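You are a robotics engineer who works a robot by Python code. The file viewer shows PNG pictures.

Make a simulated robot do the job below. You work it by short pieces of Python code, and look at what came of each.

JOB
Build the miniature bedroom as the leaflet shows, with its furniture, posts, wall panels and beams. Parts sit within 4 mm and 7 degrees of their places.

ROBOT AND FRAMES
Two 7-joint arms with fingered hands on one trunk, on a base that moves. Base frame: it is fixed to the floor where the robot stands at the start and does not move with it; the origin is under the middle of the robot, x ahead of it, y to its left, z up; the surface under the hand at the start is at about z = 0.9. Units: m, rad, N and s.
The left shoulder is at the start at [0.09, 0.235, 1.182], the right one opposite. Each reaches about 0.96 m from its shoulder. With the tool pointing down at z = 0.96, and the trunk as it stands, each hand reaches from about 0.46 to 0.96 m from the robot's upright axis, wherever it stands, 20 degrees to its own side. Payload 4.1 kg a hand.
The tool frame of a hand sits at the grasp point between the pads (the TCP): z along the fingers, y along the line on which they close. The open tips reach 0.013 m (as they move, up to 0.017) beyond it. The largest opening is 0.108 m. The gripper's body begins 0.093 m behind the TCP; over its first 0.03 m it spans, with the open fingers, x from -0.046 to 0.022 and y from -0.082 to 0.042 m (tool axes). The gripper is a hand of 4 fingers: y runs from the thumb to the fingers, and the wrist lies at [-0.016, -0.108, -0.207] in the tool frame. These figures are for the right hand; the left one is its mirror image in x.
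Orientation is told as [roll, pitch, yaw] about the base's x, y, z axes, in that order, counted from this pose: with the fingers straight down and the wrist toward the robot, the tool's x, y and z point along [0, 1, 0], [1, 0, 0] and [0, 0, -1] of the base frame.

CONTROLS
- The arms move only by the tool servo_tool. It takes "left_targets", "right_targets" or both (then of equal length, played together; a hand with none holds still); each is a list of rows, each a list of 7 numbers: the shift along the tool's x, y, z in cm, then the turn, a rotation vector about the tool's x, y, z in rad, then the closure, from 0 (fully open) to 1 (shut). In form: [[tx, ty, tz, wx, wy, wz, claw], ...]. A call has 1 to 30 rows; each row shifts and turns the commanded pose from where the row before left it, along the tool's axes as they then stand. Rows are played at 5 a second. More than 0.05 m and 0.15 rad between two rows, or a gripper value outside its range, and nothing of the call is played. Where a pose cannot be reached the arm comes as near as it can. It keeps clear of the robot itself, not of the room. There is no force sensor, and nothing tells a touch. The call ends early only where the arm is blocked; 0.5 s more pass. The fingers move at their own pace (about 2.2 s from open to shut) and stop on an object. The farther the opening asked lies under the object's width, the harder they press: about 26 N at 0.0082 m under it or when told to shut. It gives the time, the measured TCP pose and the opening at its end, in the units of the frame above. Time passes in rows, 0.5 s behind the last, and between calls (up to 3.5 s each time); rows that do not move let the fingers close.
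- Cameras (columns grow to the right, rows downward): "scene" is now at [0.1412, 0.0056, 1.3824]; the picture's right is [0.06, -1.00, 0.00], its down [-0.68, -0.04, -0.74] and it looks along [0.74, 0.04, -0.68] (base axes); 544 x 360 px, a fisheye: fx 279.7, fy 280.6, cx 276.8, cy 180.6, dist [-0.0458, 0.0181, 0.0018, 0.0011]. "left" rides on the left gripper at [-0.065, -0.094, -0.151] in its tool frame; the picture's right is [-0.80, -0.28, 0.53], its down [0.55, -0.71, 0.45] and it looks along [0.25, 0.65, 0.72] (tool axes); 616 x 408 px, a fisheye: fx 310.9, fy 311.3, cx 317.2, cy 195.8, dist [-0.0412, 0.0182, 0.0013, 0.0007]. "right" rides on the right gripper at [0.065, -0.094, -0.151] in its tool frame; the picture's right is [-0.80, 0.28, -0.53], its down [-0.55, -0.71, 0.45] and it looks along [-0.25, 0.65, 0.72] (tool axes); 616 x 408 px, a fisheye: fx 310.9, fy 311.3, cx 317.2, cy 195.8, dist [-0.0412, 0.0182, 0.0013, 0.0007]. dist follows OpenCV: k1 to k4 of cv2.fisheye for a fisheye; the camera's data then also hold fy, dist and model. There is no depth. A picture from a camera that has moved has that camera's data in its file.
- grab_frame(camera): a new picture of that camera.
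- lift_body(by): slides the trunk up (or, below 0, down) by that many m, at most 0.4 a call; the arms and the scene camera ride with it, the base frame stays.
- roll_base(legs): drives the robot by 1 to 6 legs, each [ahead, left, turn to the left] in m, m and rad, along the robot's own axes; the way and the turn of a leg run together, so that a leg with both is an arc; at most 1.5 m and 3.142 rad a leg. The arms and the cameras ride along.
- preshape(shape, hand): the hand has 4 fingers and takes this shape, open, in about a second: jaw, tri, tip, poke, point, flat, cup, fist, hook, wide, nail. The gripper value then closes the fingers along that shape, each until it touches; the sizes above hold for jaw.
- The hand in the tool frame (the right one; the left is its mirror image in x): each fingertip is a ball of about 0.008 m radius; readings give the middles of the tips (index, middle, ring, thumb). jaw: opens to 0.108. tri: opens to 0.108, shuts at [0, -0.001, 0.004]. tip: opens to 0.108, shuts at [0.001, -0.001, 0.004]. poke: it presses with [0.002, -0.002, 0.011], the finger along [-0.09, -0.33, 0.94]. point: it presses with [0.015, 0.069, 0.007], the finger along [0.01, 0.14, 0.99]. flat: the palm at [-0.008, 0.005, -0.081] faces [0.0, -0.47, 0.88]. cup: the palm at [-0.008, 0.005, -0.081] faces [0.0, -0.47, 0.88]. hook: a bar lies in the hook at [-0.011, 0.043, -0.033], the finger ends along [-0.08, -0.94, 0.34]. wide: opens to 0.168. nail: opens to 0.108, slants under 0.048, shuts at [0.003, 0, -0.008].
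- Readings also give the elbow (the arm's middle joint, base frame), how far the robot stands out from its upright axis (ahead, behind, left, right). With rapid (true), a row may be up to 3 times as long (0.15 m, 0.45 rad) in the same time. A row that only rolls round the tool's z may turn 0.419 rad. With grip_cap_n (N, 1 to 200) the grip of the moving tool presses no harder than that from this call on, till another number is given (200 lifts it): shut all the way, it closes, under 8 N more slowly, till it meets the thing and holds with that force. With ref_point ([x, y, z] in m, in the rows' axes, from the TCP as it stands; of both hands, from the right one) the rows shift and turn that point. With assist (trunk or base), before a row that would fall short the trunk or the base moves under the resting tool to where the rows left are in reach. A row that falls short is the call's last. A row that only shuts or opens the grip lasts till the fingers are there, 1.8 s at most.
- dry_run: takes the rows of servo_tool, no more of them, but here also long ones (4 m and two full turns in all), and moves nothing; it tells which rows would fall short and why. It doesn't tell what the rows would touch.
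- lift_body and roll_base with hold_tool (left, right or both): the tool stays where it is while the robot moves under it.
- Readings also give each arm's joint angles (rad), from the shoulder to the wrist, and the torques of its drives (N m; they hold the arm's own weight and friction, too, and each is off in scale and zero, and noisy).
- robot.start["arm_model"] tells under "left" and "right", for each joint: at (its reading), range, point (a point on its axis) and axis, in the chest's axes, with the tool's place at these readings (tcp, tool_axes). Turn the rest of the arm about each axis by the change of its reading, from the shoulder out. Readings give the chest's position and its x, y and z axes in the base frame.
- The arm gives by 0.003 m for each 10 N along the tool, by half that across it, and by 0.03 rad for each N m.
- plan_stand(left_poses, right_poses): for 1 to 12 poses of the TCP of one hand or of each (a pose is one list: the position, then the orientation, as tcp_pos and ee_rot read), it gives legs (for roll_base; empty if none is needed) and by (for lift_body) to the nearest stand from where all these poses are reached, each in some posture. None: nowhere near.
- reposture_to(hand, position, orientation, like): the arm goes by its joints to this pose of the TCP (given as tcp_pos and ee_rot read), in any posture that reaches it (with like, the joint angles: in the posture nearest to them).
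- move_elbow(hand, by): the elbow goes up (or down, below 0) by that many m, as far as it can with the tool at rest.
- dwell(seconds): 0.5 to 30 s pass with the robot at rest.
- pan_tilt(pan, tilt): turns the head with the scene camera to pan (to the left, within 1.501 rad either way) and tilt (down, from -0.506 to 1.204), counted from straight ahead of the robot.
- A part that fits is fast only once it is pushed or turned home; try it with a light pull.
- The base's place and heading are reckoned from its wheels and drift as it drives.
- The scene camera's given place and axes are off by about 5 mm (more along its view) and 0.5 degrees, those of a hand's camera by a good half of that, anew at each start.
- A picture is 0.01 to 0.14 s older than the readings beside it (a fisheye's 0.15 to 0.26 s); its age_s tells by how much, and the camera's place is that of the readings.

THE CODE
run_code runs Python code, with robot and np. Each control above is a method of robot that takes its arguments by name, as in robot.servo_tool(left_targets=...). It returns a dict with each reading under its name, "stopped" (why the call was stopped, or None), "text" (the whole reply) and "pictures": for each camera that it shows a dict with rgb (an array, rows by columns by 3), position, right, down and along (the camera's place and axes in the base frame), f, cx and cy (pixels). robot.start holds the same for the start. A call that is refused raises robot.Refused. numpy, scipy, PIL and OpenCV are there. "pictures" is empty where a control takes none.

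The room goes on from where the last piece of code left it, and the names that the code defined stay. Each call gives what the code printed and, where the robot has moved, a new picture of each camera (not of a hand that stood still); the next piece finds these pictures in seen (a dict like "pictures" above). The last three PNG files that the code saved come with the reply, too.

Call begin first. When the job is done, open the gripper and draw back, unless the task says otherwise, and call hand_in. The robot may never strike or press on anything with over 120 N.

Request:
begin()

```text
The code runs in /workdir/runs/start0.
time_s: 0.0
left_tcp_pos: [0.4701, 0.3089, 1.2379]
left_ee_rot: [-0.001, 0.003, -0.001]
left_gripper_width: 0.1078
left_shape: jaw
left_fingertips: [[-0.0086, 0.061, 0.0041], [0.0099, 0.0619, 0.0044], [0.0282, 0.0617, 0.0002], [0.0064, -0.0605, 0.0018]]
left_joint angles: [1.215, 1.48, -0.3, 1.991, -1.569, 1.82, -2.347]
left_joint torques: [15.19, 6.97, 6.66, -3.25, 0.08, -0.5, 0.03]
left_elbow: [0.2466, 0.5803, 1.2599]
right_tcp_pos: [0.6343, -0.1927, 1.2402]
right_ee_rot: [-0.001, 0.003, 0.001]
right_gripper_width: 0.1079
right_shape: jaw
right_fingertips: [[0.0089, 0.0608, 0.0048], [-0.0098, 0.0621, 0.0042], [-0.0284, 0.0616, 0.0005], [-0.007, -0.0617, 0.0026]]
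right_joint angles: [1.581, 1.066, -0.757, 1.581, -1.841, 1.731, -2.36]
right_joint torques: [21.02, 7.39, 8.41, -2.92, 0.09, -0.44, 0.31]
right_elbow: [0.3798, -0.4632, 1.2889]
trunk travel left (down, up): [-0.675, 0.265]
robot x, y, heading: [-0.0012, 0.0018, 0.003]
stands out: [0.716, 0.289, 0.657, 0.545]
chest position: [0.005, 0.0011, 1.1682]
chest axes: [[1.0, 0.0, -0.0038], [0.0, 1.0, -0.0006], [0.0038, 0.0006, 1.0]]
head pan, tilt: [0.056, 0.738]
at 0 s; pictures: scene, right, left
```

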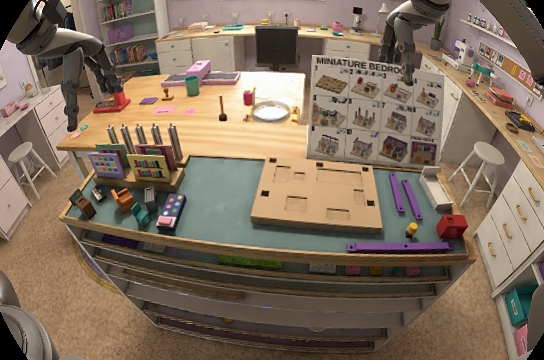

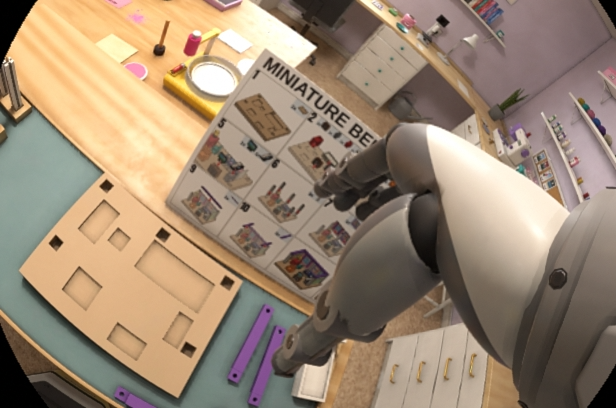

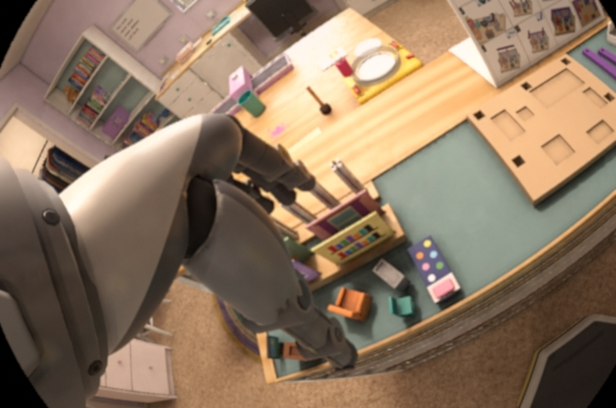

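```python
import numpy as np, cv2, os, time
from PIL import Image
print(robot.start.keys())
for k,v in robot.start['pictures'].items():
    print(k,{kk:(vv if kk!='rgb' else vv.shape) for kk,vv in v.items()})
print(robot.start['arm_model'])
print(os.getcwd(), os.listdir('.'))
def save(img,name,scale=1):
    if scale!=1: img=cv2.resize(img,None,fx=scale,fy=scale,interpolation=cv2.INTER_CUBIC)
    Image.fromarray(img).save(name)
P=robot.start['pictures']
save(P['scene']['rgb'],'s.png',3)
save(P['right']['rgb'],'r.png',2.5)
save(P['left']['rgb'],'l.png',2.5)
```

```text
dict_keys(['stopped', 'text', 'time_s', 'left_tcp_pos', 'left_ee_rot', 'left_gripper_width', 'left_shape', 'left_fingertips', 'left_joint angles', 'left_joint torques', 'left_elbow', 'right_tcp_pos', 'right_ee_rot', 'right_gripper_width', 'right_shape', 'right_fingertips', 'right_joint angles', 'right_joint torques', 'right_elbow', 'trunk travel left (down, up)', 'robot x, y, heading', 'stands out', 'chest position', 'chest axes', 'head pan, tilt', 'pictures', 'arm_model'])
scene {'position': array([0.1412, 0.0056, 1.3824]), 'right': array([ 5.570e-02, -9.984e-01,  4.000e-04]), 'down': array([-0.6752, -0.0379, -0.7367]), 'along': array([ 0.7355,  0.0408, -0.6763]), 'f': 279.7, 'cx': 276.8, 'cy': 180.6, 'fy': 280.6, 'dist': array([-0.0458,  0.0181,  0.0018,  0.0011]), 'model': 'fisheye', 'age_s': 0.182, 'rgb': (360, 544, 3)}
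right {'position': array([ 0.539 , -0.1262,  1.3926]), 'right': array([ 0.284 , -0.7968,  0.5333]), 'down': array([-0.7058, -0.5502, -0.4462]), 'along': array([ 0.649 , -0.2497, -0.7186]), 'f': 310.9, 'cx': 317.2, 'cy': 195.8, 'fy': 311.3, 'dist': array([-0.0412,  0.0182,  0.0013,  0.0007]), 'model': 'fisheye', 'age_s': 0.213, 'rgb': (408, 616, 3)}
left {'position': array([0.3767, 0.2449, 1.3883]), 'right': array([-0.2828, -0.7988, -0.5309]), 'down': array([-0.706 ,  0.5481, -0.4485]), 'along': array([ 0.6493,  0.248 , -0.7189]), 'f': 310.9, 'cx': 317.2, 'cy': 195.8, 'fy': 311.3, 'dist': array([-0.0412,  0.0182,  0.0013,  0.0007]), 'model': 'fisheye', 'age_s': 0.192, 'rgb': (408, 616, 3)}
{'left': {'at': [1.21545, 1.47952, -0.30072, 1.99212, -1.5687, 1.82108, -2.3466], 'range': [[-1.15192, 2.96706], [-0.40143, 2.56563], [-2.56563, 2.56563], [0.03491, 2.51327], [-2.86234, 2.86234], [-2.00713, 2.00713], [-3.00197, 3.00197]], 'point': [[0.0655, 0.165, 0.0006], [0.0859, 0.2344, 0.0143], [0.1269, 0.3403, 0.0314], [0.2411, 0.5766, 0.0942], [0.3, 0.5256, 0.1722], [0.3503, 0.3247, 0.2805], [0.3837, 0.3247, 0.2368]], 'axis': [[0.0011, -0.9552, -0.2961], [0.3444, -0.2776, 0.8968], [-0.357, -0.9223, -0.1483], [0.7273, -0.1747, -0.6637], [-0.389, 0.6918, -0.6083], [0.5671, 0.7002, 0.4338], [-0.6071, -0.0007, 0.7947]], 'slides': [False, False, False, False, False, False, False], 'tcp': [0.4599, 0.3087, 0.0743], 'tool_axes': [[-0.0003, 1.0, 0.0006], [1.0, 0.0003, 0.0066], [0.0066, 0.0006, -1.0]]}, 'right': {'at': [1.58197, 1.06727, -0.7573, 1.58109, -1.84097, 1.73189, -2.35986], 'range': [[-1.15192, 2.96706], [-0.40143, 2.56563], [-2.56563, 2.56563], [0.03491, 2.51327], [-2.86234, 2.86234], [-2.00713, 2.00713], [-3.00197, 3.00197]], 'point': [[0.0655, -0.1663, 0.0005], [0.0872, -0.2334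, 0.0215], [0.1698, -0.3093, 0.0462], [0.3772, -0.4648, 0.1214], [0.4485, -0.4119, 0.1868], [0.5151, -0.2096, 0.2831], [0.5485, -0.2096, 0.2394]], 'axis': [[-0.0011, -0.9555, 0.295], [0.0148, -0.295, -0.9554], [0.719, -0.6609, 0.2152], [-0.5151, -0.2989, 0.8033], [0.4592, 0.6951, 0.5531], [-0.56, 0.7099, -0.4272], [0.607, 0.0006, -0.7947]], 'slides': [False, False, False, False, False, False, False], 'tcp': [0.6247, -0.1933, 0.0769], 'tool_axes': [[-0.0001, 1.0, 0.0006], [1.0, 0.0001, 0.0065], [0.0065, 0.0006, -1.0]]}}
/workdir/runs/start0 ['now.json', '.link', '.new', '.mark', '.shown', 'printed.txt', 'pics']
at 0 s; pictures: s.png, r.png, l.png
```

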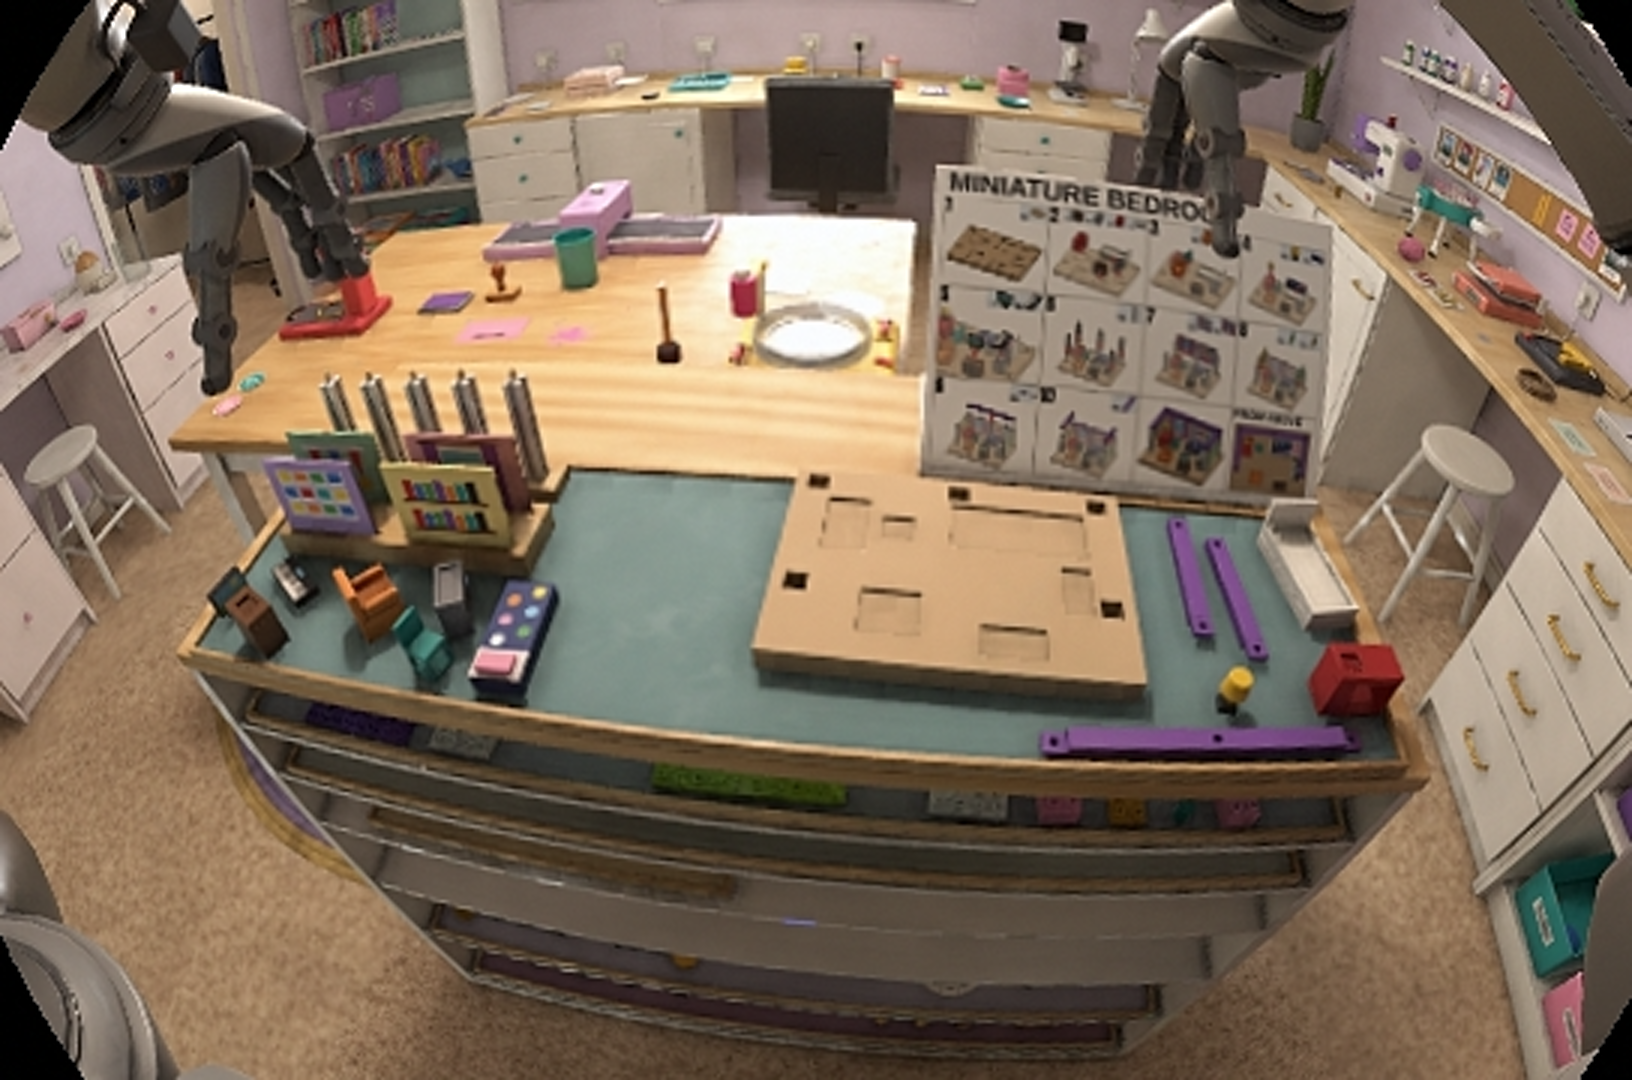

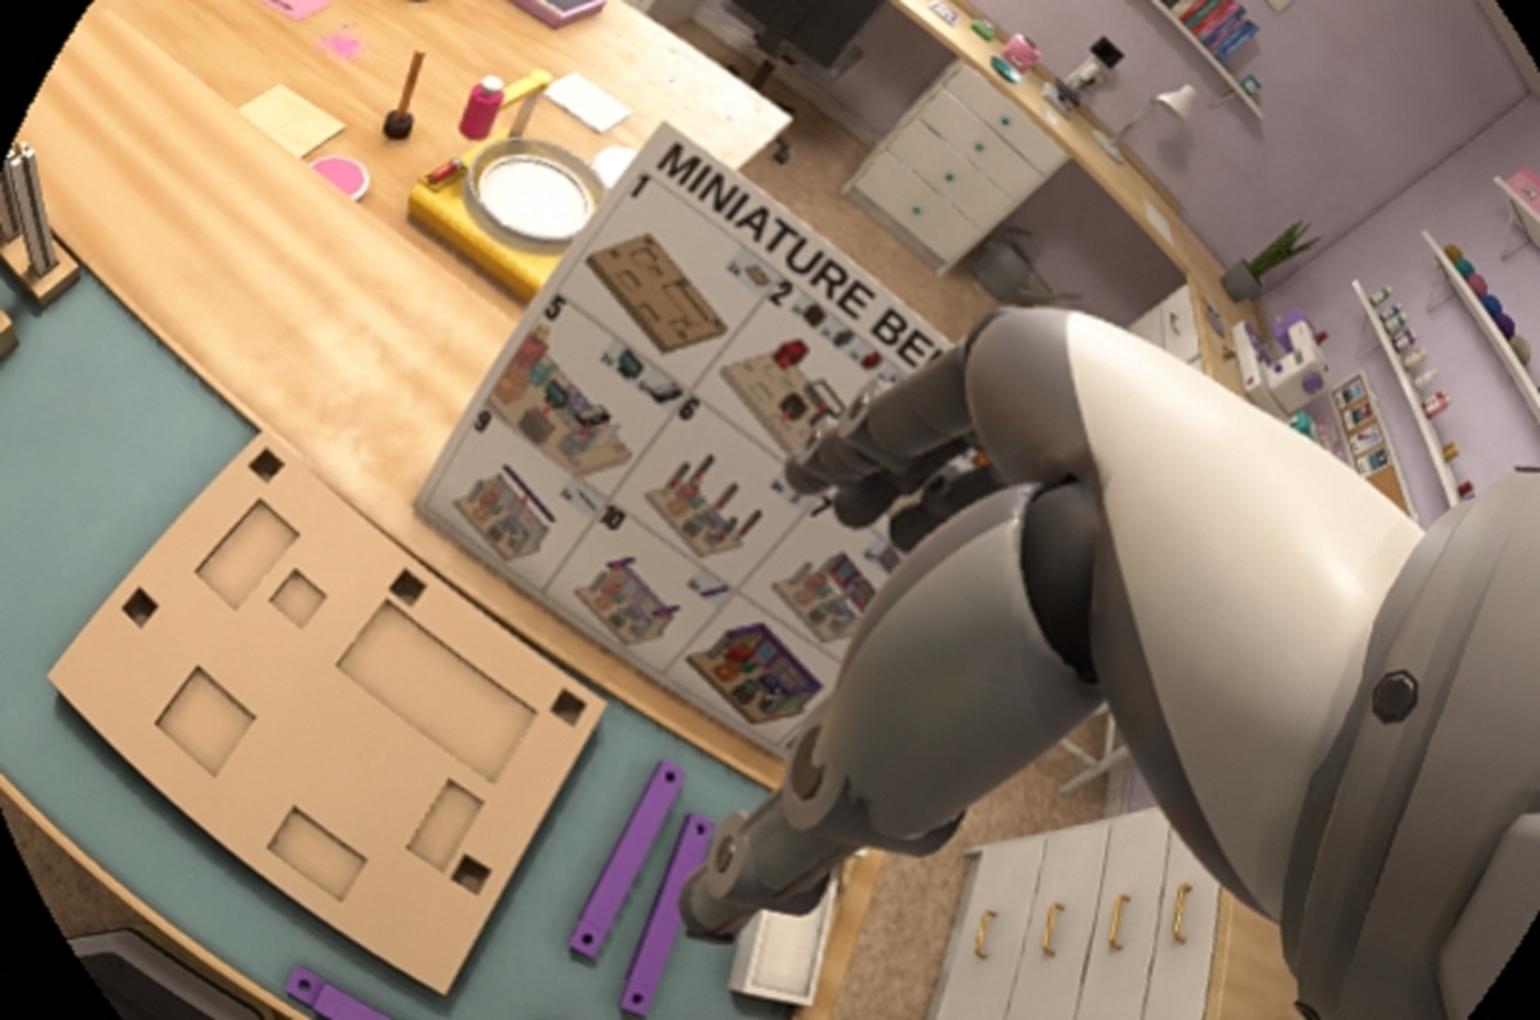

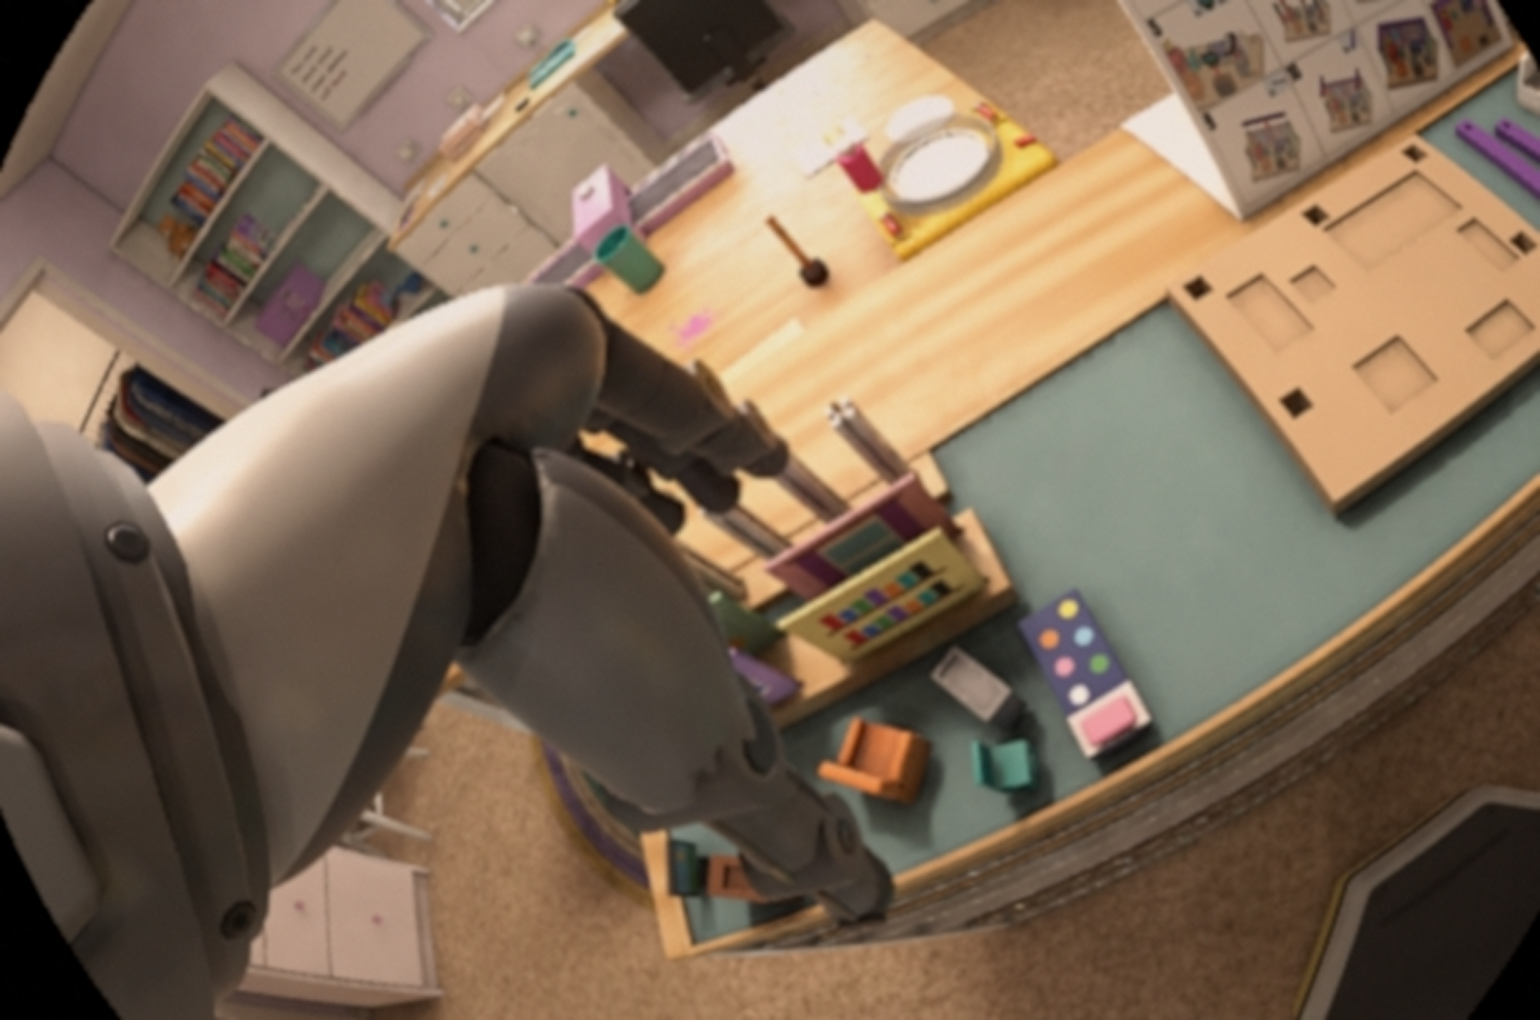

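```python
lib = r'''
import numpy as np, cv2, time, pickle, os
from PIL import Image, ImageDraw
from scipy.spatial.transform import Rotation as Rot
from scipy.optimize import least_squares
np.set_printoptions(precision=4, suppress=True, linewidth=160)
R0=np.array([[0,1,0],[1,0,0],[0,0,-1.]]).T
def rpy2R(rpy): return Rot.from_euler('xyz',rpy).as_matrix()@R0
def R2rpy(R): return Rot.from_matrix(R@R0.T).as_euler('xyz')
def Rz(a): return Rot.from_rotvec([0,0,a]).as_matrix()
def Ry(a): return Rot.from_rotvec([0,a,0]).as_matrix()
def Rx(a): return Rot.from_rotvec([a,0,0]).as_matrix()
def A(*a): return np.array(a if len(a)>1 else a[0],float)
def unit(v): v=np.array(v,float); return v/np.linalg.norm(v)
def save(img,name,scale=1):
    if scale!=1: img=cv2.resize(img,None,fx=scale,fy=scale,interpolation=cv2.INTER_CUBIC)
    Image.fromarray(img).save(name)
def camR(p): 
    M=np.array([p['right'],p['down'],p['along']],float).T
    u,s,vt=np.linalg.svd(M); return u@vt
def proj(p,X):
    X=np.asarray(X,float); sh=X.shape[:-1]
    c=(X.reshape(-1,3)-p['position'])@camR(p)
    r=np.hypot(c[:,0],c[:,1]); th=np.arctan2(r,c[:,2]); k=p['dist']
    td=th*(1+k[0]*th**2+k[1]*th**4+k[2]*th**6+k[3]*th**8)
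    s=td/np.maximum(r,1e-12)
    return np.stack([p['f']*c[:,0]*s+p['cx'],p['fy']*c[:,1]*s+p['cy']],-1).reshape(sh+(2,))
def ray(p,uv):
    uv=np.asarray(uv,float); sh=uv.shape[:-1]; uv=uv.reshape(-1,2)
    x=(uv[:,0]-p['cx'])/p['f']; y=(uv[:,1]-p['cy'])/p['fy']; td=np.hypot(x,y); th=td.copy(); k=p['dist']
    for i in range(12):
        f=th*(1+k[0]*th**2+k[1]*th**4+k[2]*th**6+k[3]*th**8)-td
        df=1+3*k[0]*th**2+5*k[1]*th**4+7*k[2]*th**6+9*k[3]*th**8
        th=th-f/df
    s=np.sin(th)/np.maximum(td,1e-12)
    d=np.stack([x*s,y*s,np.cos(th)],-1)@camR(p).T
    return d.reshape(sh+(3,))
def onz(p,uv,z):
    d=ray(p,uv); t=(z-p['position'][2])/d[...,2]
    return p['position']+d*t[...,None]
def tri(obs):
    Am=np.zeros((3,3)); b=np.zeros(3)
    for p,uv in obs:
        d=ray(p,uv); M=np.eye(3)-np.outer(d,d); Am+=M; b+=M@p['position']
    X=np.linalg.solve(Am,b)
    return X,[float(np.linalg.norm(proj(p,X)-np.array(uv))) for p,uv in obs]
def warp(p,X,interp=cv2.INTER_CUBIC):
    uv=proj(p,X).astype(np.float32)
    return cv2.remap(p['rgb'],uv[...,0],uv[...,1],interp)
def plane_view(p,o,ex,ey,w,h,res):
    # o: top-left; ex: picture right; ey: picture down
    u=np.arange(int(round(w/res)))*res; v=np.arange(int(round(h/res)))*res
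    U,V=np.meshgrid(u,v)
    return warp(p,np.asarray(o)+U[...,None]*np.asarray(ex)+V[...,None]*np.asarray(ey))
def top(p,z,x0,x1,y0,y1,res=0.0005,grid=0.02,alpha=0.35):
    # picture: up=+x, left=+y
    im=plane_view(p,[x1,y1,z],[0,-1,0],[-1,0,0],y1-y0,x1-x0,res).copy()
    if grid:
        ov=im.copy()
        for x in np.arange(np.ceil(x0/grid-1e-9)*grid,x1,grid):
            v=int(round((x1-x)/res)); cv2.line(ov,(0,v),(im.shape[1],v),(0,255,255),1)
        for y in np.arange(np.ceil(y0/grid-1e-9)*grid,y1,grid):
            u=int(round((y1-y)/res)); cv2.line(ov,(u,0),(u,im.shape[0]),(0,255,255),1)
        im=cv2.addWeighted(ov,alpha,im,1-alpha,0)
        for x in np.arange(np.ceil(x0/grid-1e-9)*grid,x1,grid):
            v=int(round((x1-x)/res)); cv2.putText(im,'%.0f'%(x*1000),(2,v-2),0,0.42,(255,255,0),1,cv2.LINE_AA)
        for y in np.arange(np.ceil(y0/grid-1e-9)*grid,y1,grid):
            u=int(round((y1-y)/res)); cv2.putText(im,'%.0f'%(y*1000),(u+2,12),0,0.42,(255,255,0),1,cv2.LINE_AA)
    return im
def vcam(p,target,width,n=900,up=(0,0,1),aspect=1.0):
    # virtual pinhole camera aimed at target; width (m) at the target's distance
    a=np.asarray(target,float)-p['position']; D=np.linalg.norm(a); a/=D
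    r=unit(np.cross(a,up)); d=np.cross(a,r)
    return dict(p=p,a=a,r=r,d=d,F=n*D/width,n=n,m=int(n*aspect))
def vimg(v):
    U,V=np.meshgrid(np.arange(v['n'])-v['n']/2,np.arange(v['m'])-v['m']/2)
    X=v['p']['position']+v['a']+U[...,None]/v['F']*v['r']+V[...,None]/v['F']*v['d']
    return warp(v['p'],X).copy()
def vproj(v,X):
    c=np.asarray(X,float)-v['p']['position']; z=c@v['a']
    return np.stack([c@v['r']/z*v['F']+v['n']/2,c@v['d']/z*v['F']+v['m']/2],-1)
def v2uv(v,uv):
    uv=np.asarray(uv,float)
    X=v['p']['position']+v['a']+(uv[...,0:1]-v['n']/2)/v['F']*v['r']+(uv[...,1:2]-v['m']/2)/v['F']*v['d']
    return proj(v['p'],X)
def crop(p,u0,v0,u1,v1,s=4,tick=10):
    im=p['rgb'] if isinstance(p,dict) else p
    U,V=np.meshgrid(u0+np.arange(int((u1-u0)*s))/s,v0+np.arange(int((v1-v0)*s))/s)
    o=cv2.remap(im,U.astype(np.float32),V.astype(np.float32),cv2.INTER_CUBIC)
    if tick:
        for u in range(int(np.ceil(u0/tick))*tick,int(u1),tick):
            cv2.line(o,(int((u-u0)*s),0),(int((u-u0)*s),6),(255,255,0),1); cv2.putText(o,str(u),(int((u-u0)*s)+2,16),0,0.38,(255,255,0),1,cv2.LINE_AA)
        for v in range(int(np.ceil(v0/tick))*tick,int(v1),tick):
            cv2.line(o,(0,int((v-v0)*s)),(6,int((v-v0)*s)),(255,255,0),1); cv2.putText(o,str(v),(8,int((v-v0)*s)+4),0,0.38,(255,255,0),1,cv2.LINE_AA)
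    return o
def hcat(ims):
    h=max(i.shape[0] for i in ims)
    return np.hstack([np.pad(i,((0,h-i.shape[0]),(0,4),(0,0))) for i in ims])
def vcat(ims):
    w=max(i.shape[1] for i in ims)
    return np.vstack([np.pad(i,((0,4),(0,w-i.shape[1]),(0,0))) for i in ims])
def gam(im,g=0.7): return (255*(im/255.)**g).astype(np.uint8)
'''
open('lib.py','w').write(lib); exec(lib)
S0=robot.start['pictures']
save(top(S0['scene'],0.9,0.30,0.85,-0.55,0.6,0.0007,0.05),'t.png')
save(top(S0['right'],0.9,0.30,0.85,-0.55,0.3,0.0007,0.05),'t2.png')
save(top(S0['left'],0.9,0.30,0.85,-0.3,0.6,0.0007,0.05),'t3.png')
for a,b in [((56,464)and(265/2.5,463/2.5),(818/3,481/3)),((140/2.5,606/2.5),(795/3,580/3)),((568/2.5,706/2.5),(1095/3,506/3)),((416/2.5,506/2.5),(921/3,468/3)),((665/2.5,123/2.5),(936/3,165/3))]:
    print(tri([(S0['right'],a),(S0['scene'],b)]))
```

```text
(array([0.7214, 0.05  , 0.9221]), [0.9069109968036737, 0.5659950210778918])
(array([0.5943, 0.0583, 0.9248]), [0.2324225858974669, 0.14990904139894898])
(array([ 0.7038, -0.2016,  0.9199]), [1.541650620695869, 0.8979937918788328])
(array([ 0.7738, -0.0463,  0.8993]), [0.6209621435110467, 0.3806295594714978])
(array([ 0.9432, -0.0513,  1.1468]), [1.0069436994450853, 0.5395461205417769])
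at 0 s; pictures: t.png, t2.png, t3.png
```

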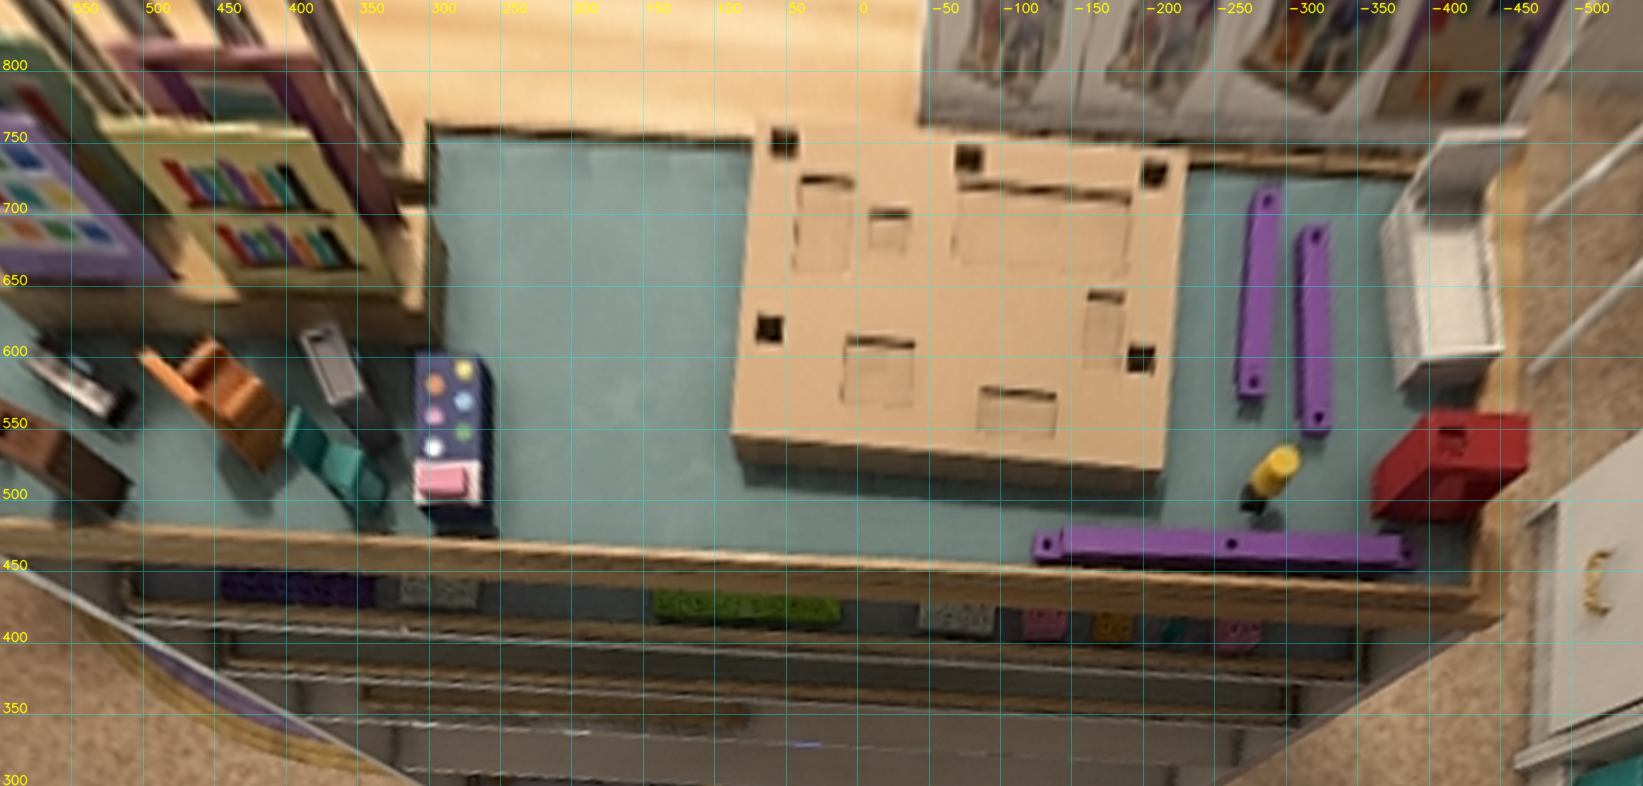

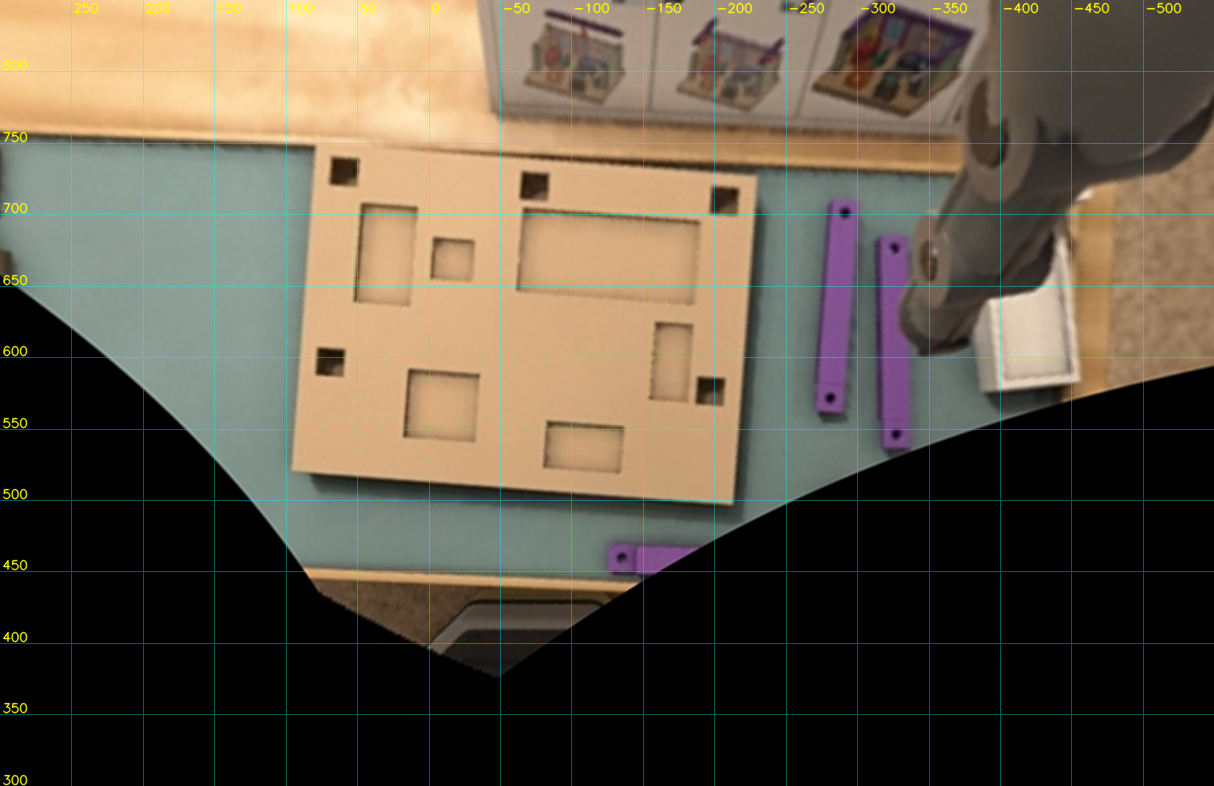

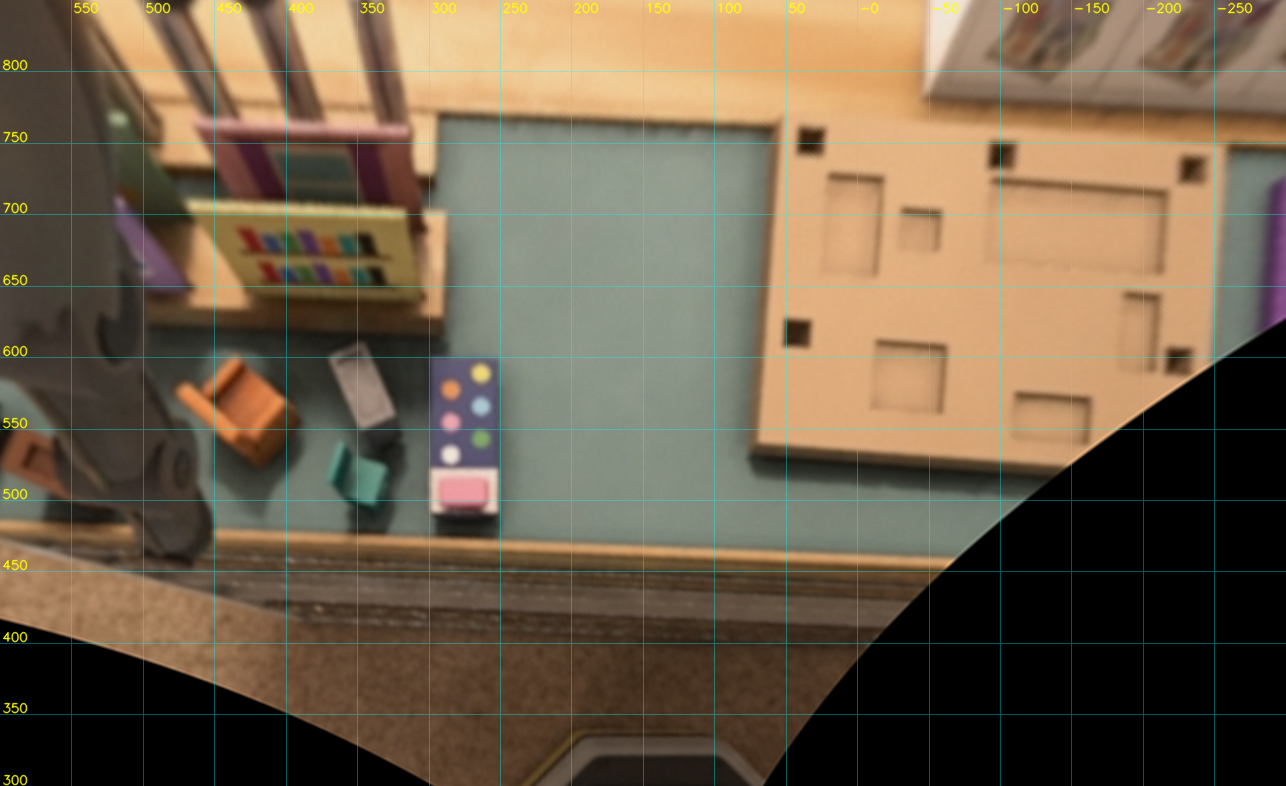

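```python
lib2 = r'''
G=dict(last=robot.start, claw={'left':0.0,'right':0.0}, cmd={})
PICS={}
def pose(h,r=None):
    r=r or G['last']; return np.array(r[h+'_tcp_pos'],float), rpy2R(r[h+'_ee_rot'])
def upd(r):
    if 'left_tcp_pos' in r and 'right_tcp_pos' in r: G['last']=r
    else:
        l=dict(G['last']); l.update(r); G['last']=l
    if r.get('stopped'): print('STOPPED:',r['stopped'])
    return r
def sync(h=None):
    for k in ([h] if h else ['left','right']): G['cmd'][k]=pose(k)
def mkrows(p0,Ra,p1,Rb,claw,step=0.03,astep=0.12,nmin=1,ease=False):
    rv=Rot.from_matrix(Ra.T@Rb).as_rotvec()
    n=max(nmin,int(np.ceil(np.linalg.norm(p1-p0)/step-1e-9)),int(np.ceil(np.linalg.norm(rv)/astep-1e-9)))
    ss=np.linspace(0,1,n+1)
    if ease and n>1:
        w=np.array([0.25,0.6]+[1]*(n-1)+[0.6,0.25]); ss=np.r_[0,np.cumsum(w)/w.sum()]
    rows=[]
    for a,b in zip(ss[:-1],ss[1:]):
        Rc=Ra@Rot.from_rotvec(rv*a).as_matrix()
        rows.append([float(x) for x in list(Rc.T@(p1-p0)*(b-a)*100)+list(rv*(b-a))+[claw]])
    return rows
def show(h):
    p,R=pose(h); c=G['cmd'].get(h)
    s='%s pos %s rpy(deg) %s w %.4f'%(h,p,np.round(np.degrees(R2rpy(R)),1),G['last'][h+'_gripper_width'])
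    if c is not None: s+=' | err mm %s deg %s'%(np.round((p-c[0])*1000,1),np.round(np.degrees(Rot.from_matrix(R@c[1].T).as_rotvec()),1))
    print(s)
def play(h,rows,**kw):
    r=None
    for i in range(0,len(rows),30):
        r=upd(robot.servo_tool(**{h+'_targets':rows[i:i+30]},**kw))
        if r.get('stopped'): break
    return r
def path(h,wps,claw=None,step=0.03,astep=0.12,quiet=False,ease=False,**kw):
    p0,Ra=G['cmd'][h]
    if claw is None: claw=G['claw'][h]
    rows=[]
    for w in wps:
        p1=np.array(w[0],float) if w[0] is not None else p0; Rb=w[1] if w[1] is not None else Ra
        rows+=mkrows(p0,Ra,p1,Rb,claw,w[2] if len(w)>2 else step,astep,ease=ease); p0,Ra=p1,Rb
    r=play(h,rows,**kw); G['claw'][h]=claw
    G['cmd'][h]=(p0,Ra)
    if not quiet or r.get('stopped'): show(h)
    if r.get('stopped'):
        print(r['text']); sync(h); raise RuntimeError('stopped')
    return r
def go(h,p=None,R=None,**kw): return path(h,[(p,R)],**kw)
def rel(h,d,**kw): return go(h,G['cmd'][h][0]+np.array(d,float),None,**kw)
def dry(h,wps,full=False):
    p0,Ra=G['cmd'][h]; rows=[]
    for w in wps:
        p1=np.array(w[0],float) if w[0] is not None else p0; Rb=w[1] if w[1] is not None else Ra
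        rows+=mkrows(p0,Ra,p1,Rb,G['claw'][h],1.0,1.5); p0,Ra=p1,Rb
    r=robot.dry_run(**{h+'_targets':rows})
    return r if full else r['text']
def grab(c,name=None):
    r=robot.grab_frame(camera=c); p=r['pictures'][c]
    if c!='scene': p['tcp']=pose(c); p['q']=G['last'][c+'_joint angles']
    p['cam']=c; p['base']=G['last']['robot x, y, heading']
    if name: PICS[name]=p
    return p
sync()
'''
open('lib2.py','w').write(lib2); exec(lib2)
R=rpy2R([0,0,np.radians(-40)])
r=dry('right',[([0.66,-0.30,1.16],R)],full=True); print(r)
r=robot.grab_frame(camera='right'); print(r.keys(), r['text'])
```

```text
{'stopped': None, 'text': 'every row is in reach\nright fingertips at the last pose, as now bent (base frame): [[0.711, -0.332, 1.157], [0.7, -0.347, 1.157], [0.688, -0.361, 1.161], [0.607, -0.266, 1.159]]', 'every row is in reach': '', 'right fingertips at the last pose, as now bent (base frame)': [[0.711, -0.332, 1.157], [0.7, -0.347, 1.157], [0.688, -0.361, 1.161], [0.607, -0.266, 1.159]], 'pictures': {}}
dict_keys(['stopped', 'text', 'taken', 'pictures']) taken
at 0 s; pictures: scene
```

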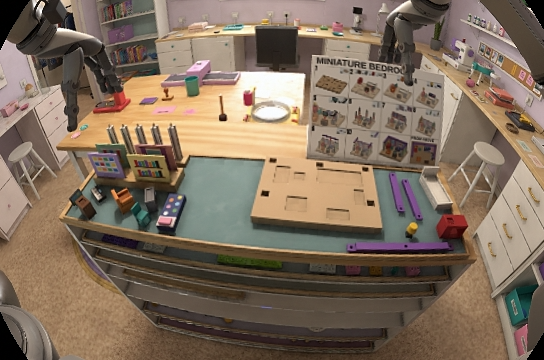

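```python
CAMO={'right':A(0.065,-0.094,-0.151),'left':A(-0.065,-0.094,-0.151)}
def boxpts(h):
    b=np.array([[x,y,z] for x in(-0.051,0.025) for y in(-0.07,0.078) for z in(-0.14,0.012)])
    if h=='left': b[:,0]*=-1
    return b
Lo=A(0.774,-0.046,0.899); Lv=unit(A(0.943,-0.051,1.147)-Lo); Lu=A(-0.035,-1,0); Lu=unit(Lu-Lv*(Lu@Lv)); Ln=np.cross(Lu,Lv); print(Ln)
def leafclear(h,p,R):
    pts=p+boxpts(h)@R.T
    return ((pts-Lo)@Ln).min(), pts[:,2].min()
R=rpy2R([0,0,np.radians(-40)])
R=Ry(np.radians(-15))@R
cam=Lo+0.2*Lu+0.15*Lv+0.30*Ln+0.05*Lu
p=cam-R@CAMO['right']; print(p,leafclear('right',p,R))
print(dry('right',[(p,R)]))
r=go('right',p,R)
print(r['text'])
pc=grab('right','leaf0')
save(plane_view(pc,Lo+0.31*Lv-0.01*Lu,Lu,-Lv,0.45,0.32,0.0003),'t.png')
```

```text
[-0.8258  0.0289  0.5633]
[ 0.6707 -0.3999  1.0545] (np.float64(0.10326982583145314), np.float64(1.0205692323254845))
every row is in reach
right fingertips at the last pose, as now bent (base frame): [[0.721, -0.432, 1.065], [0.71, -0.447, 1.062], [0.698, -0.461, 1.063], [0.621, -0.366, 1.04]]
right pos [ 0.6701 -0.4008  1.0569] rpy(deg) [ 10.  -11.5 -41.1] w 0.1079 | err mm [-0.6 -0.9  2.4] deg [ 0.2 -0.2 -0. ]
time_s: 3.2
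left_tcp_pos: [0.4688, 0.309, 1.2393]
left_ee_rot: [-0.001, 0.003, -0.001]
left_gripper_width: 0.1078
left_shape: jaw
left_fingertips: [[-0.0086, 0.061, 0.0041], [0.0099, 0.0619, 0.0044], [0.0282, 0.0617, 0.0002], [0.0064, -0.0605, 0.0018]]
left_joint angles: [1.216, 1.478, -0.302, 1.991, -1.569, 1.822, -2.346]
left_joint torques: [15.24, 6.8, 6.35, -3.15, 0.1, -0.54, 0.04]
left_elbow: [0.2466, 0.5803, 1.2599]
right_tcp_pos: [0.6701, -0.4008, 1.0569]
right_ee_rot: [0.175, -0.2, -0.717]
right_gripper_width: 0.1079
right_shape: jaw
right_fingertips: [[0.0089, 0.0608, 0.0048], [-0.0098, 0.0621, 0.0042], [-0.0284, 0.0616, 0.0005], [-0.007, -0.0617, 0.0026]]
right_joint angles: [1.11, 1.388, -0.81, 1.826, -2.26, 1.45, -1.712]
right_joint torques: [17.53, 13.2, 9.92, -1.8, -0.3, -0.24, 0.21]
right_elbow: [0.2751, -0.5704, 1.2121]
right joints allow a turn about the tool's z of: [5.061, -0.873]
trunk travel left (down, up): [-0.675, 0.265]
robot x, y, heading: [-0.0012, 0.0018, 0.003]
stands out: [0.734, 0.289, 0.656, 0.642]
chest position: [0.0053, 0.0002, 1.1686]
chest axes: [[1.0, 0.0, -0.0034], [0.0, 1.0, 0.0], [0.0034, 0.0, 1.0]]
head pan, tilt: [0.056, 0.738]
at 3 s; pictures: scene, right, t.png
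```

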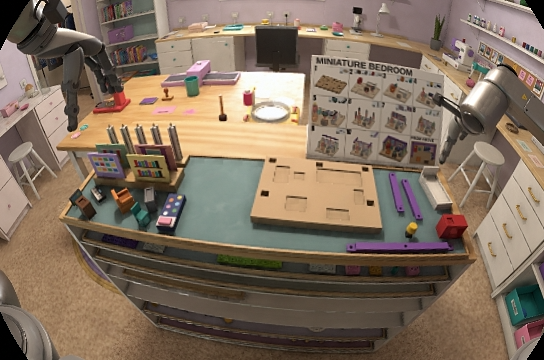

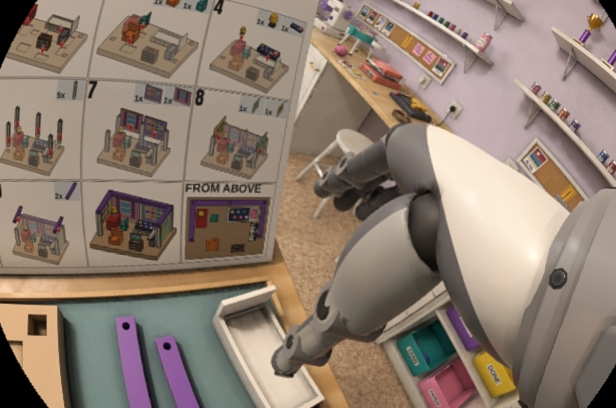

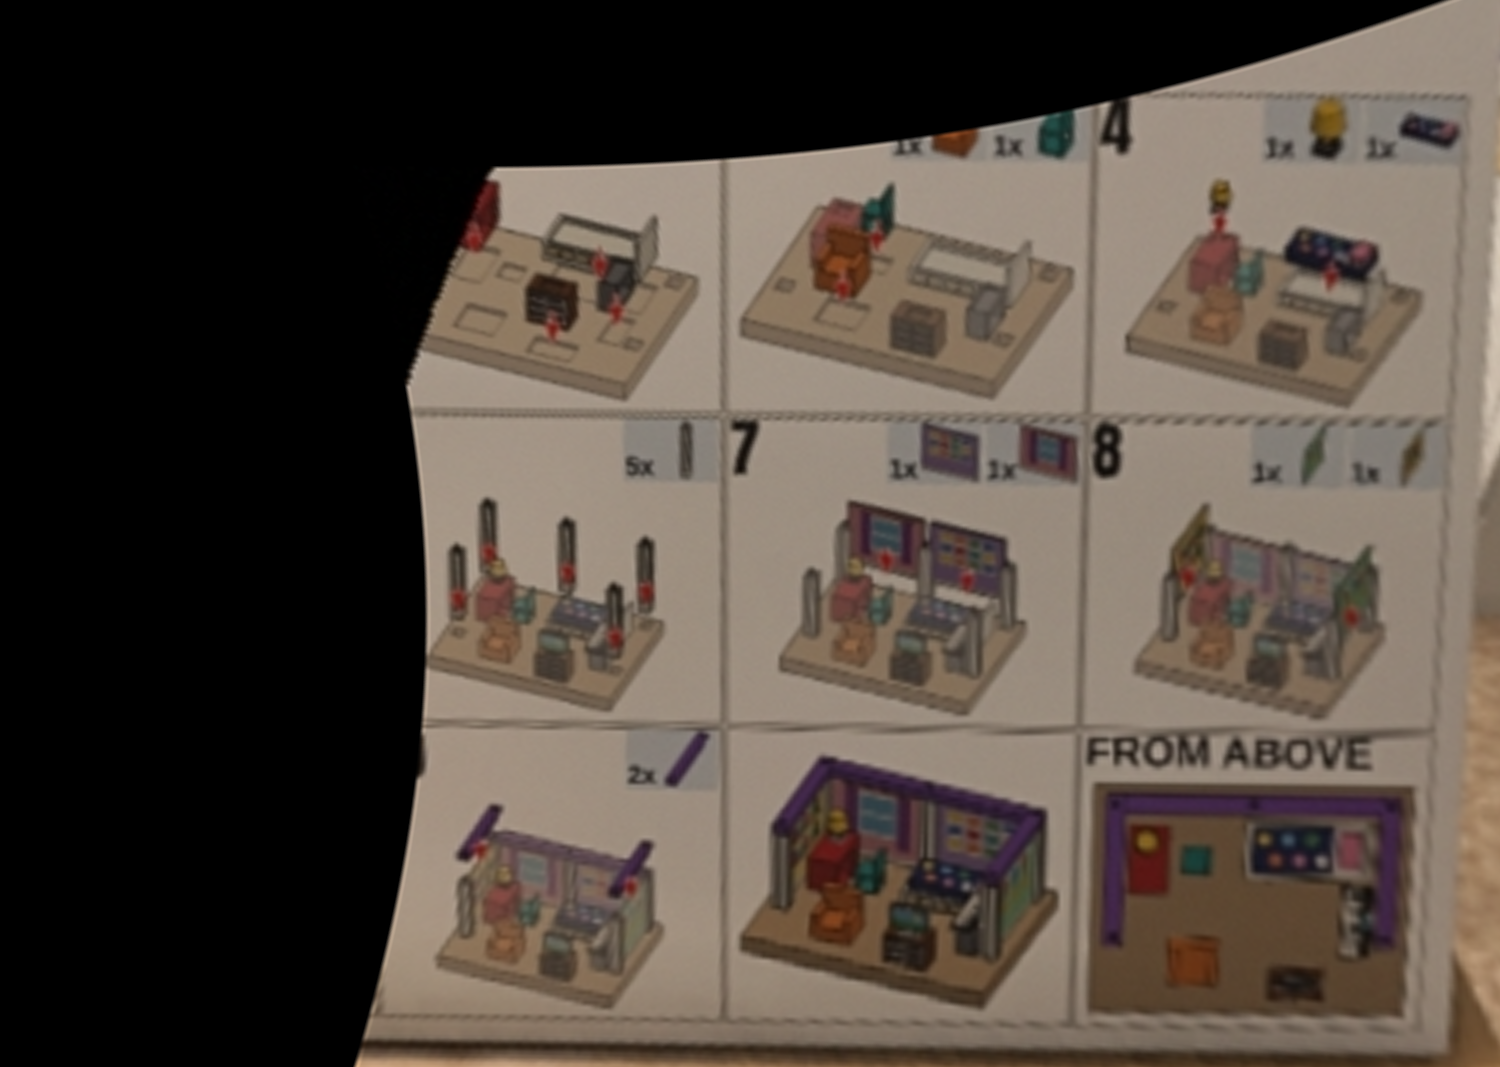

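```python
pc=PICS['leaf0']; pT,RT=pc['tcp']
CAMR={'right':RT.T@camR(pc)}
pl=S0['left']; CAMR['left']=pose('left',robot.start)[1].T@camR(pl)
print(CAMR, RT.T@(pc['position']-pT))
def fakecam(h,p,R):
    c=dict(S0[h]); M=R@CAMR[h]; c.update(position=p+R@CAMO[h],right=M[:,0],down=M[:,1],along=M[:,2]); return c
def viewpose(h,T,R,uv,dist):
    c=fakecam(h,np.zeros(3),R); d=ray(c,uv); return np.array(T)-d*dist-R@CAMO[h]
def leafview(u,v,R,uv=(160,170),cl=0.025,zmin=1.0):
    T=Lo+u*Lu+v*Lv
    for d in np.arange(0.1,0.4,0.005):
        p=viewpose('right',T,R,uv,d); a,b=leafclear('right',p,R)
        if a>cl and b>zmin: return p,d
cells={1:(0.055,0.235),2:(0.16,0.235),3:(0.265,0.235),4:(0.37,0.235),5:(0.055,0.14),6:(0.16,0.14),7:(0.265,0.14),8:(0.37,0.14),9:(0.055,0.05),10:(0.16,0.05),11:(0.265,0.05),12:(0.37,0.05)}
for yaw in(-40,-55,-70):
  for pit in (-25,-15,0,10):
    R=Ry(np.radians(pit))@rpy2R([0,0,np.radians(yaw)])
    out=[]
    for k in (2,6,11):
        p,d=leafview(*cells[k],R); c=fakecam('right',p,R); T=Lo+cells[k][0]*Lu+cells[k][1]*Lv
        out.append((round(d,3),round(np.degrees(np.arccos(unit(c['position']-T)@Ln)))))
    print(yaw,pit,out)
```

```text
{'right': array([[-0.7973, -0.5508, -0.2469],
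       [ 0.2848, -0.7039,  0.6507],
       [-0.5322,  0.4484,  0.7181]]), 'left': array([[-0.7986,  0.5478,  0.2494],
       [-0.2804, -0.7052,  0.6512],
       [ 0.5326,  0.4501,  0.7168]])} [ 0.0633 -0.0934 -0.1524]
Traceback (most recent call last):
  File "code5", line 21, in <module>
    p,d=leafview(*cells[k],R); c=fakecam('right',p,R); T=Lo+cells[k][0]*Lu+cells[k][1]*Lv
    ^^^
TypeError: cannot unpack non-iterable NoneType object
at 3 s; pictures: none, as the robot has not moved
```

```python
for yaw in(-40,-55,-70):
  for pit in (-40,-25,-15,0):
    R=Ry(np.radians(pit))@rpy2R([0,0,np.radians(yaw)])
    out=[]
    for k in (2,6,11):
        o=leafview(*cells[k],R,uv=(170,190),zmin=0.985)
        if o is None: out.append(None); continue
        p,d=o; c=fakecam('right',p,R); T=Lo+cells[k][0]*Lu+cells[k][1]*Lv
        out.append((float(round(d,3)),round(np.degrees(np.arccos(unit(c['position']-T)@Ln)))))
    print(yaw,pit,out)
for h in('left','right'):
    pT,RT=pose(h,robot.start); print(h,RT.T@(S0[h]['position']-pT), (RT.T@camR(S0[h])).T)
```

```text
-40 -40 [(0.225, 14), (0.35, 14), None]
-40 -25 [(0.23, 9), (0.24, 9), (0.36, 9)]
-40 -15 [(0.235, 16), (0.235, 16), (0.3, 16)]
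-40 0 [(0.24, 29), (0.24, 29), (0.24, 29)]
-55 -40 [(0.215, 17), (0.355, 17), None]
-55 -25 [(0.215, 16), (0.245, 16), (0.365, 16)]
-55 -15 [(0.215, 22), (0.215, 22), (0.3, 22)]
-55 0 [(0.215, 34), (0.215, 34), (0.24, 34)]
-70 -40 [(0.21, 21), (0.34, 21), None]
-70 -25 [(0.2, 23), (0.245, 23), (0.355, 23)]
-70 -15 [(0.195, 29), (0.205, 29), (0.3, 29)]
-70 0 [(0.185, 41), (0.185, 41), (0.24, 41)]
left [-0.0642 -0.0938 -0.1501] [[-0.7986 -0.2804  0.5326]
 [ 0.5478 -0.7052  0.4501]
 [ 0.2494  0.6512  0.7168]]
right [ 0.0664 -0.0957 -0.1522] [[-0.7976  0.2816 -0.5334]
 [-0.5491 -0.705   0.4489]
 [-0.2496  0.6509  0.7169]]
at 3 s; pictures: none, as the robot has not moved
```

```python
r=upd(robot.preshape(shape='fist',hand='right')); print(r['right_fingertips'], r['right_gripper_width'])
def boxpts(h):
    b=np.array([[x,y,z] for x in(-0.051,0.026) for y in(-0.056,0.046) for z in(-0.14,-0.010)])
    if h=='left': b[:,0]*=-1
    return b
pc=grab('right'); save(pc['rgb'],'t.png',2)
```

```text
[[0.0082, 0.0182, -0.0187], [-0.0104, -0.0079, -0.0578], [-0.0276, -0.0112, -0.0641], [0.0098, 0.0257, -0.0309]] 0.0
at 5 s; pictures: scene, right, t.png
```

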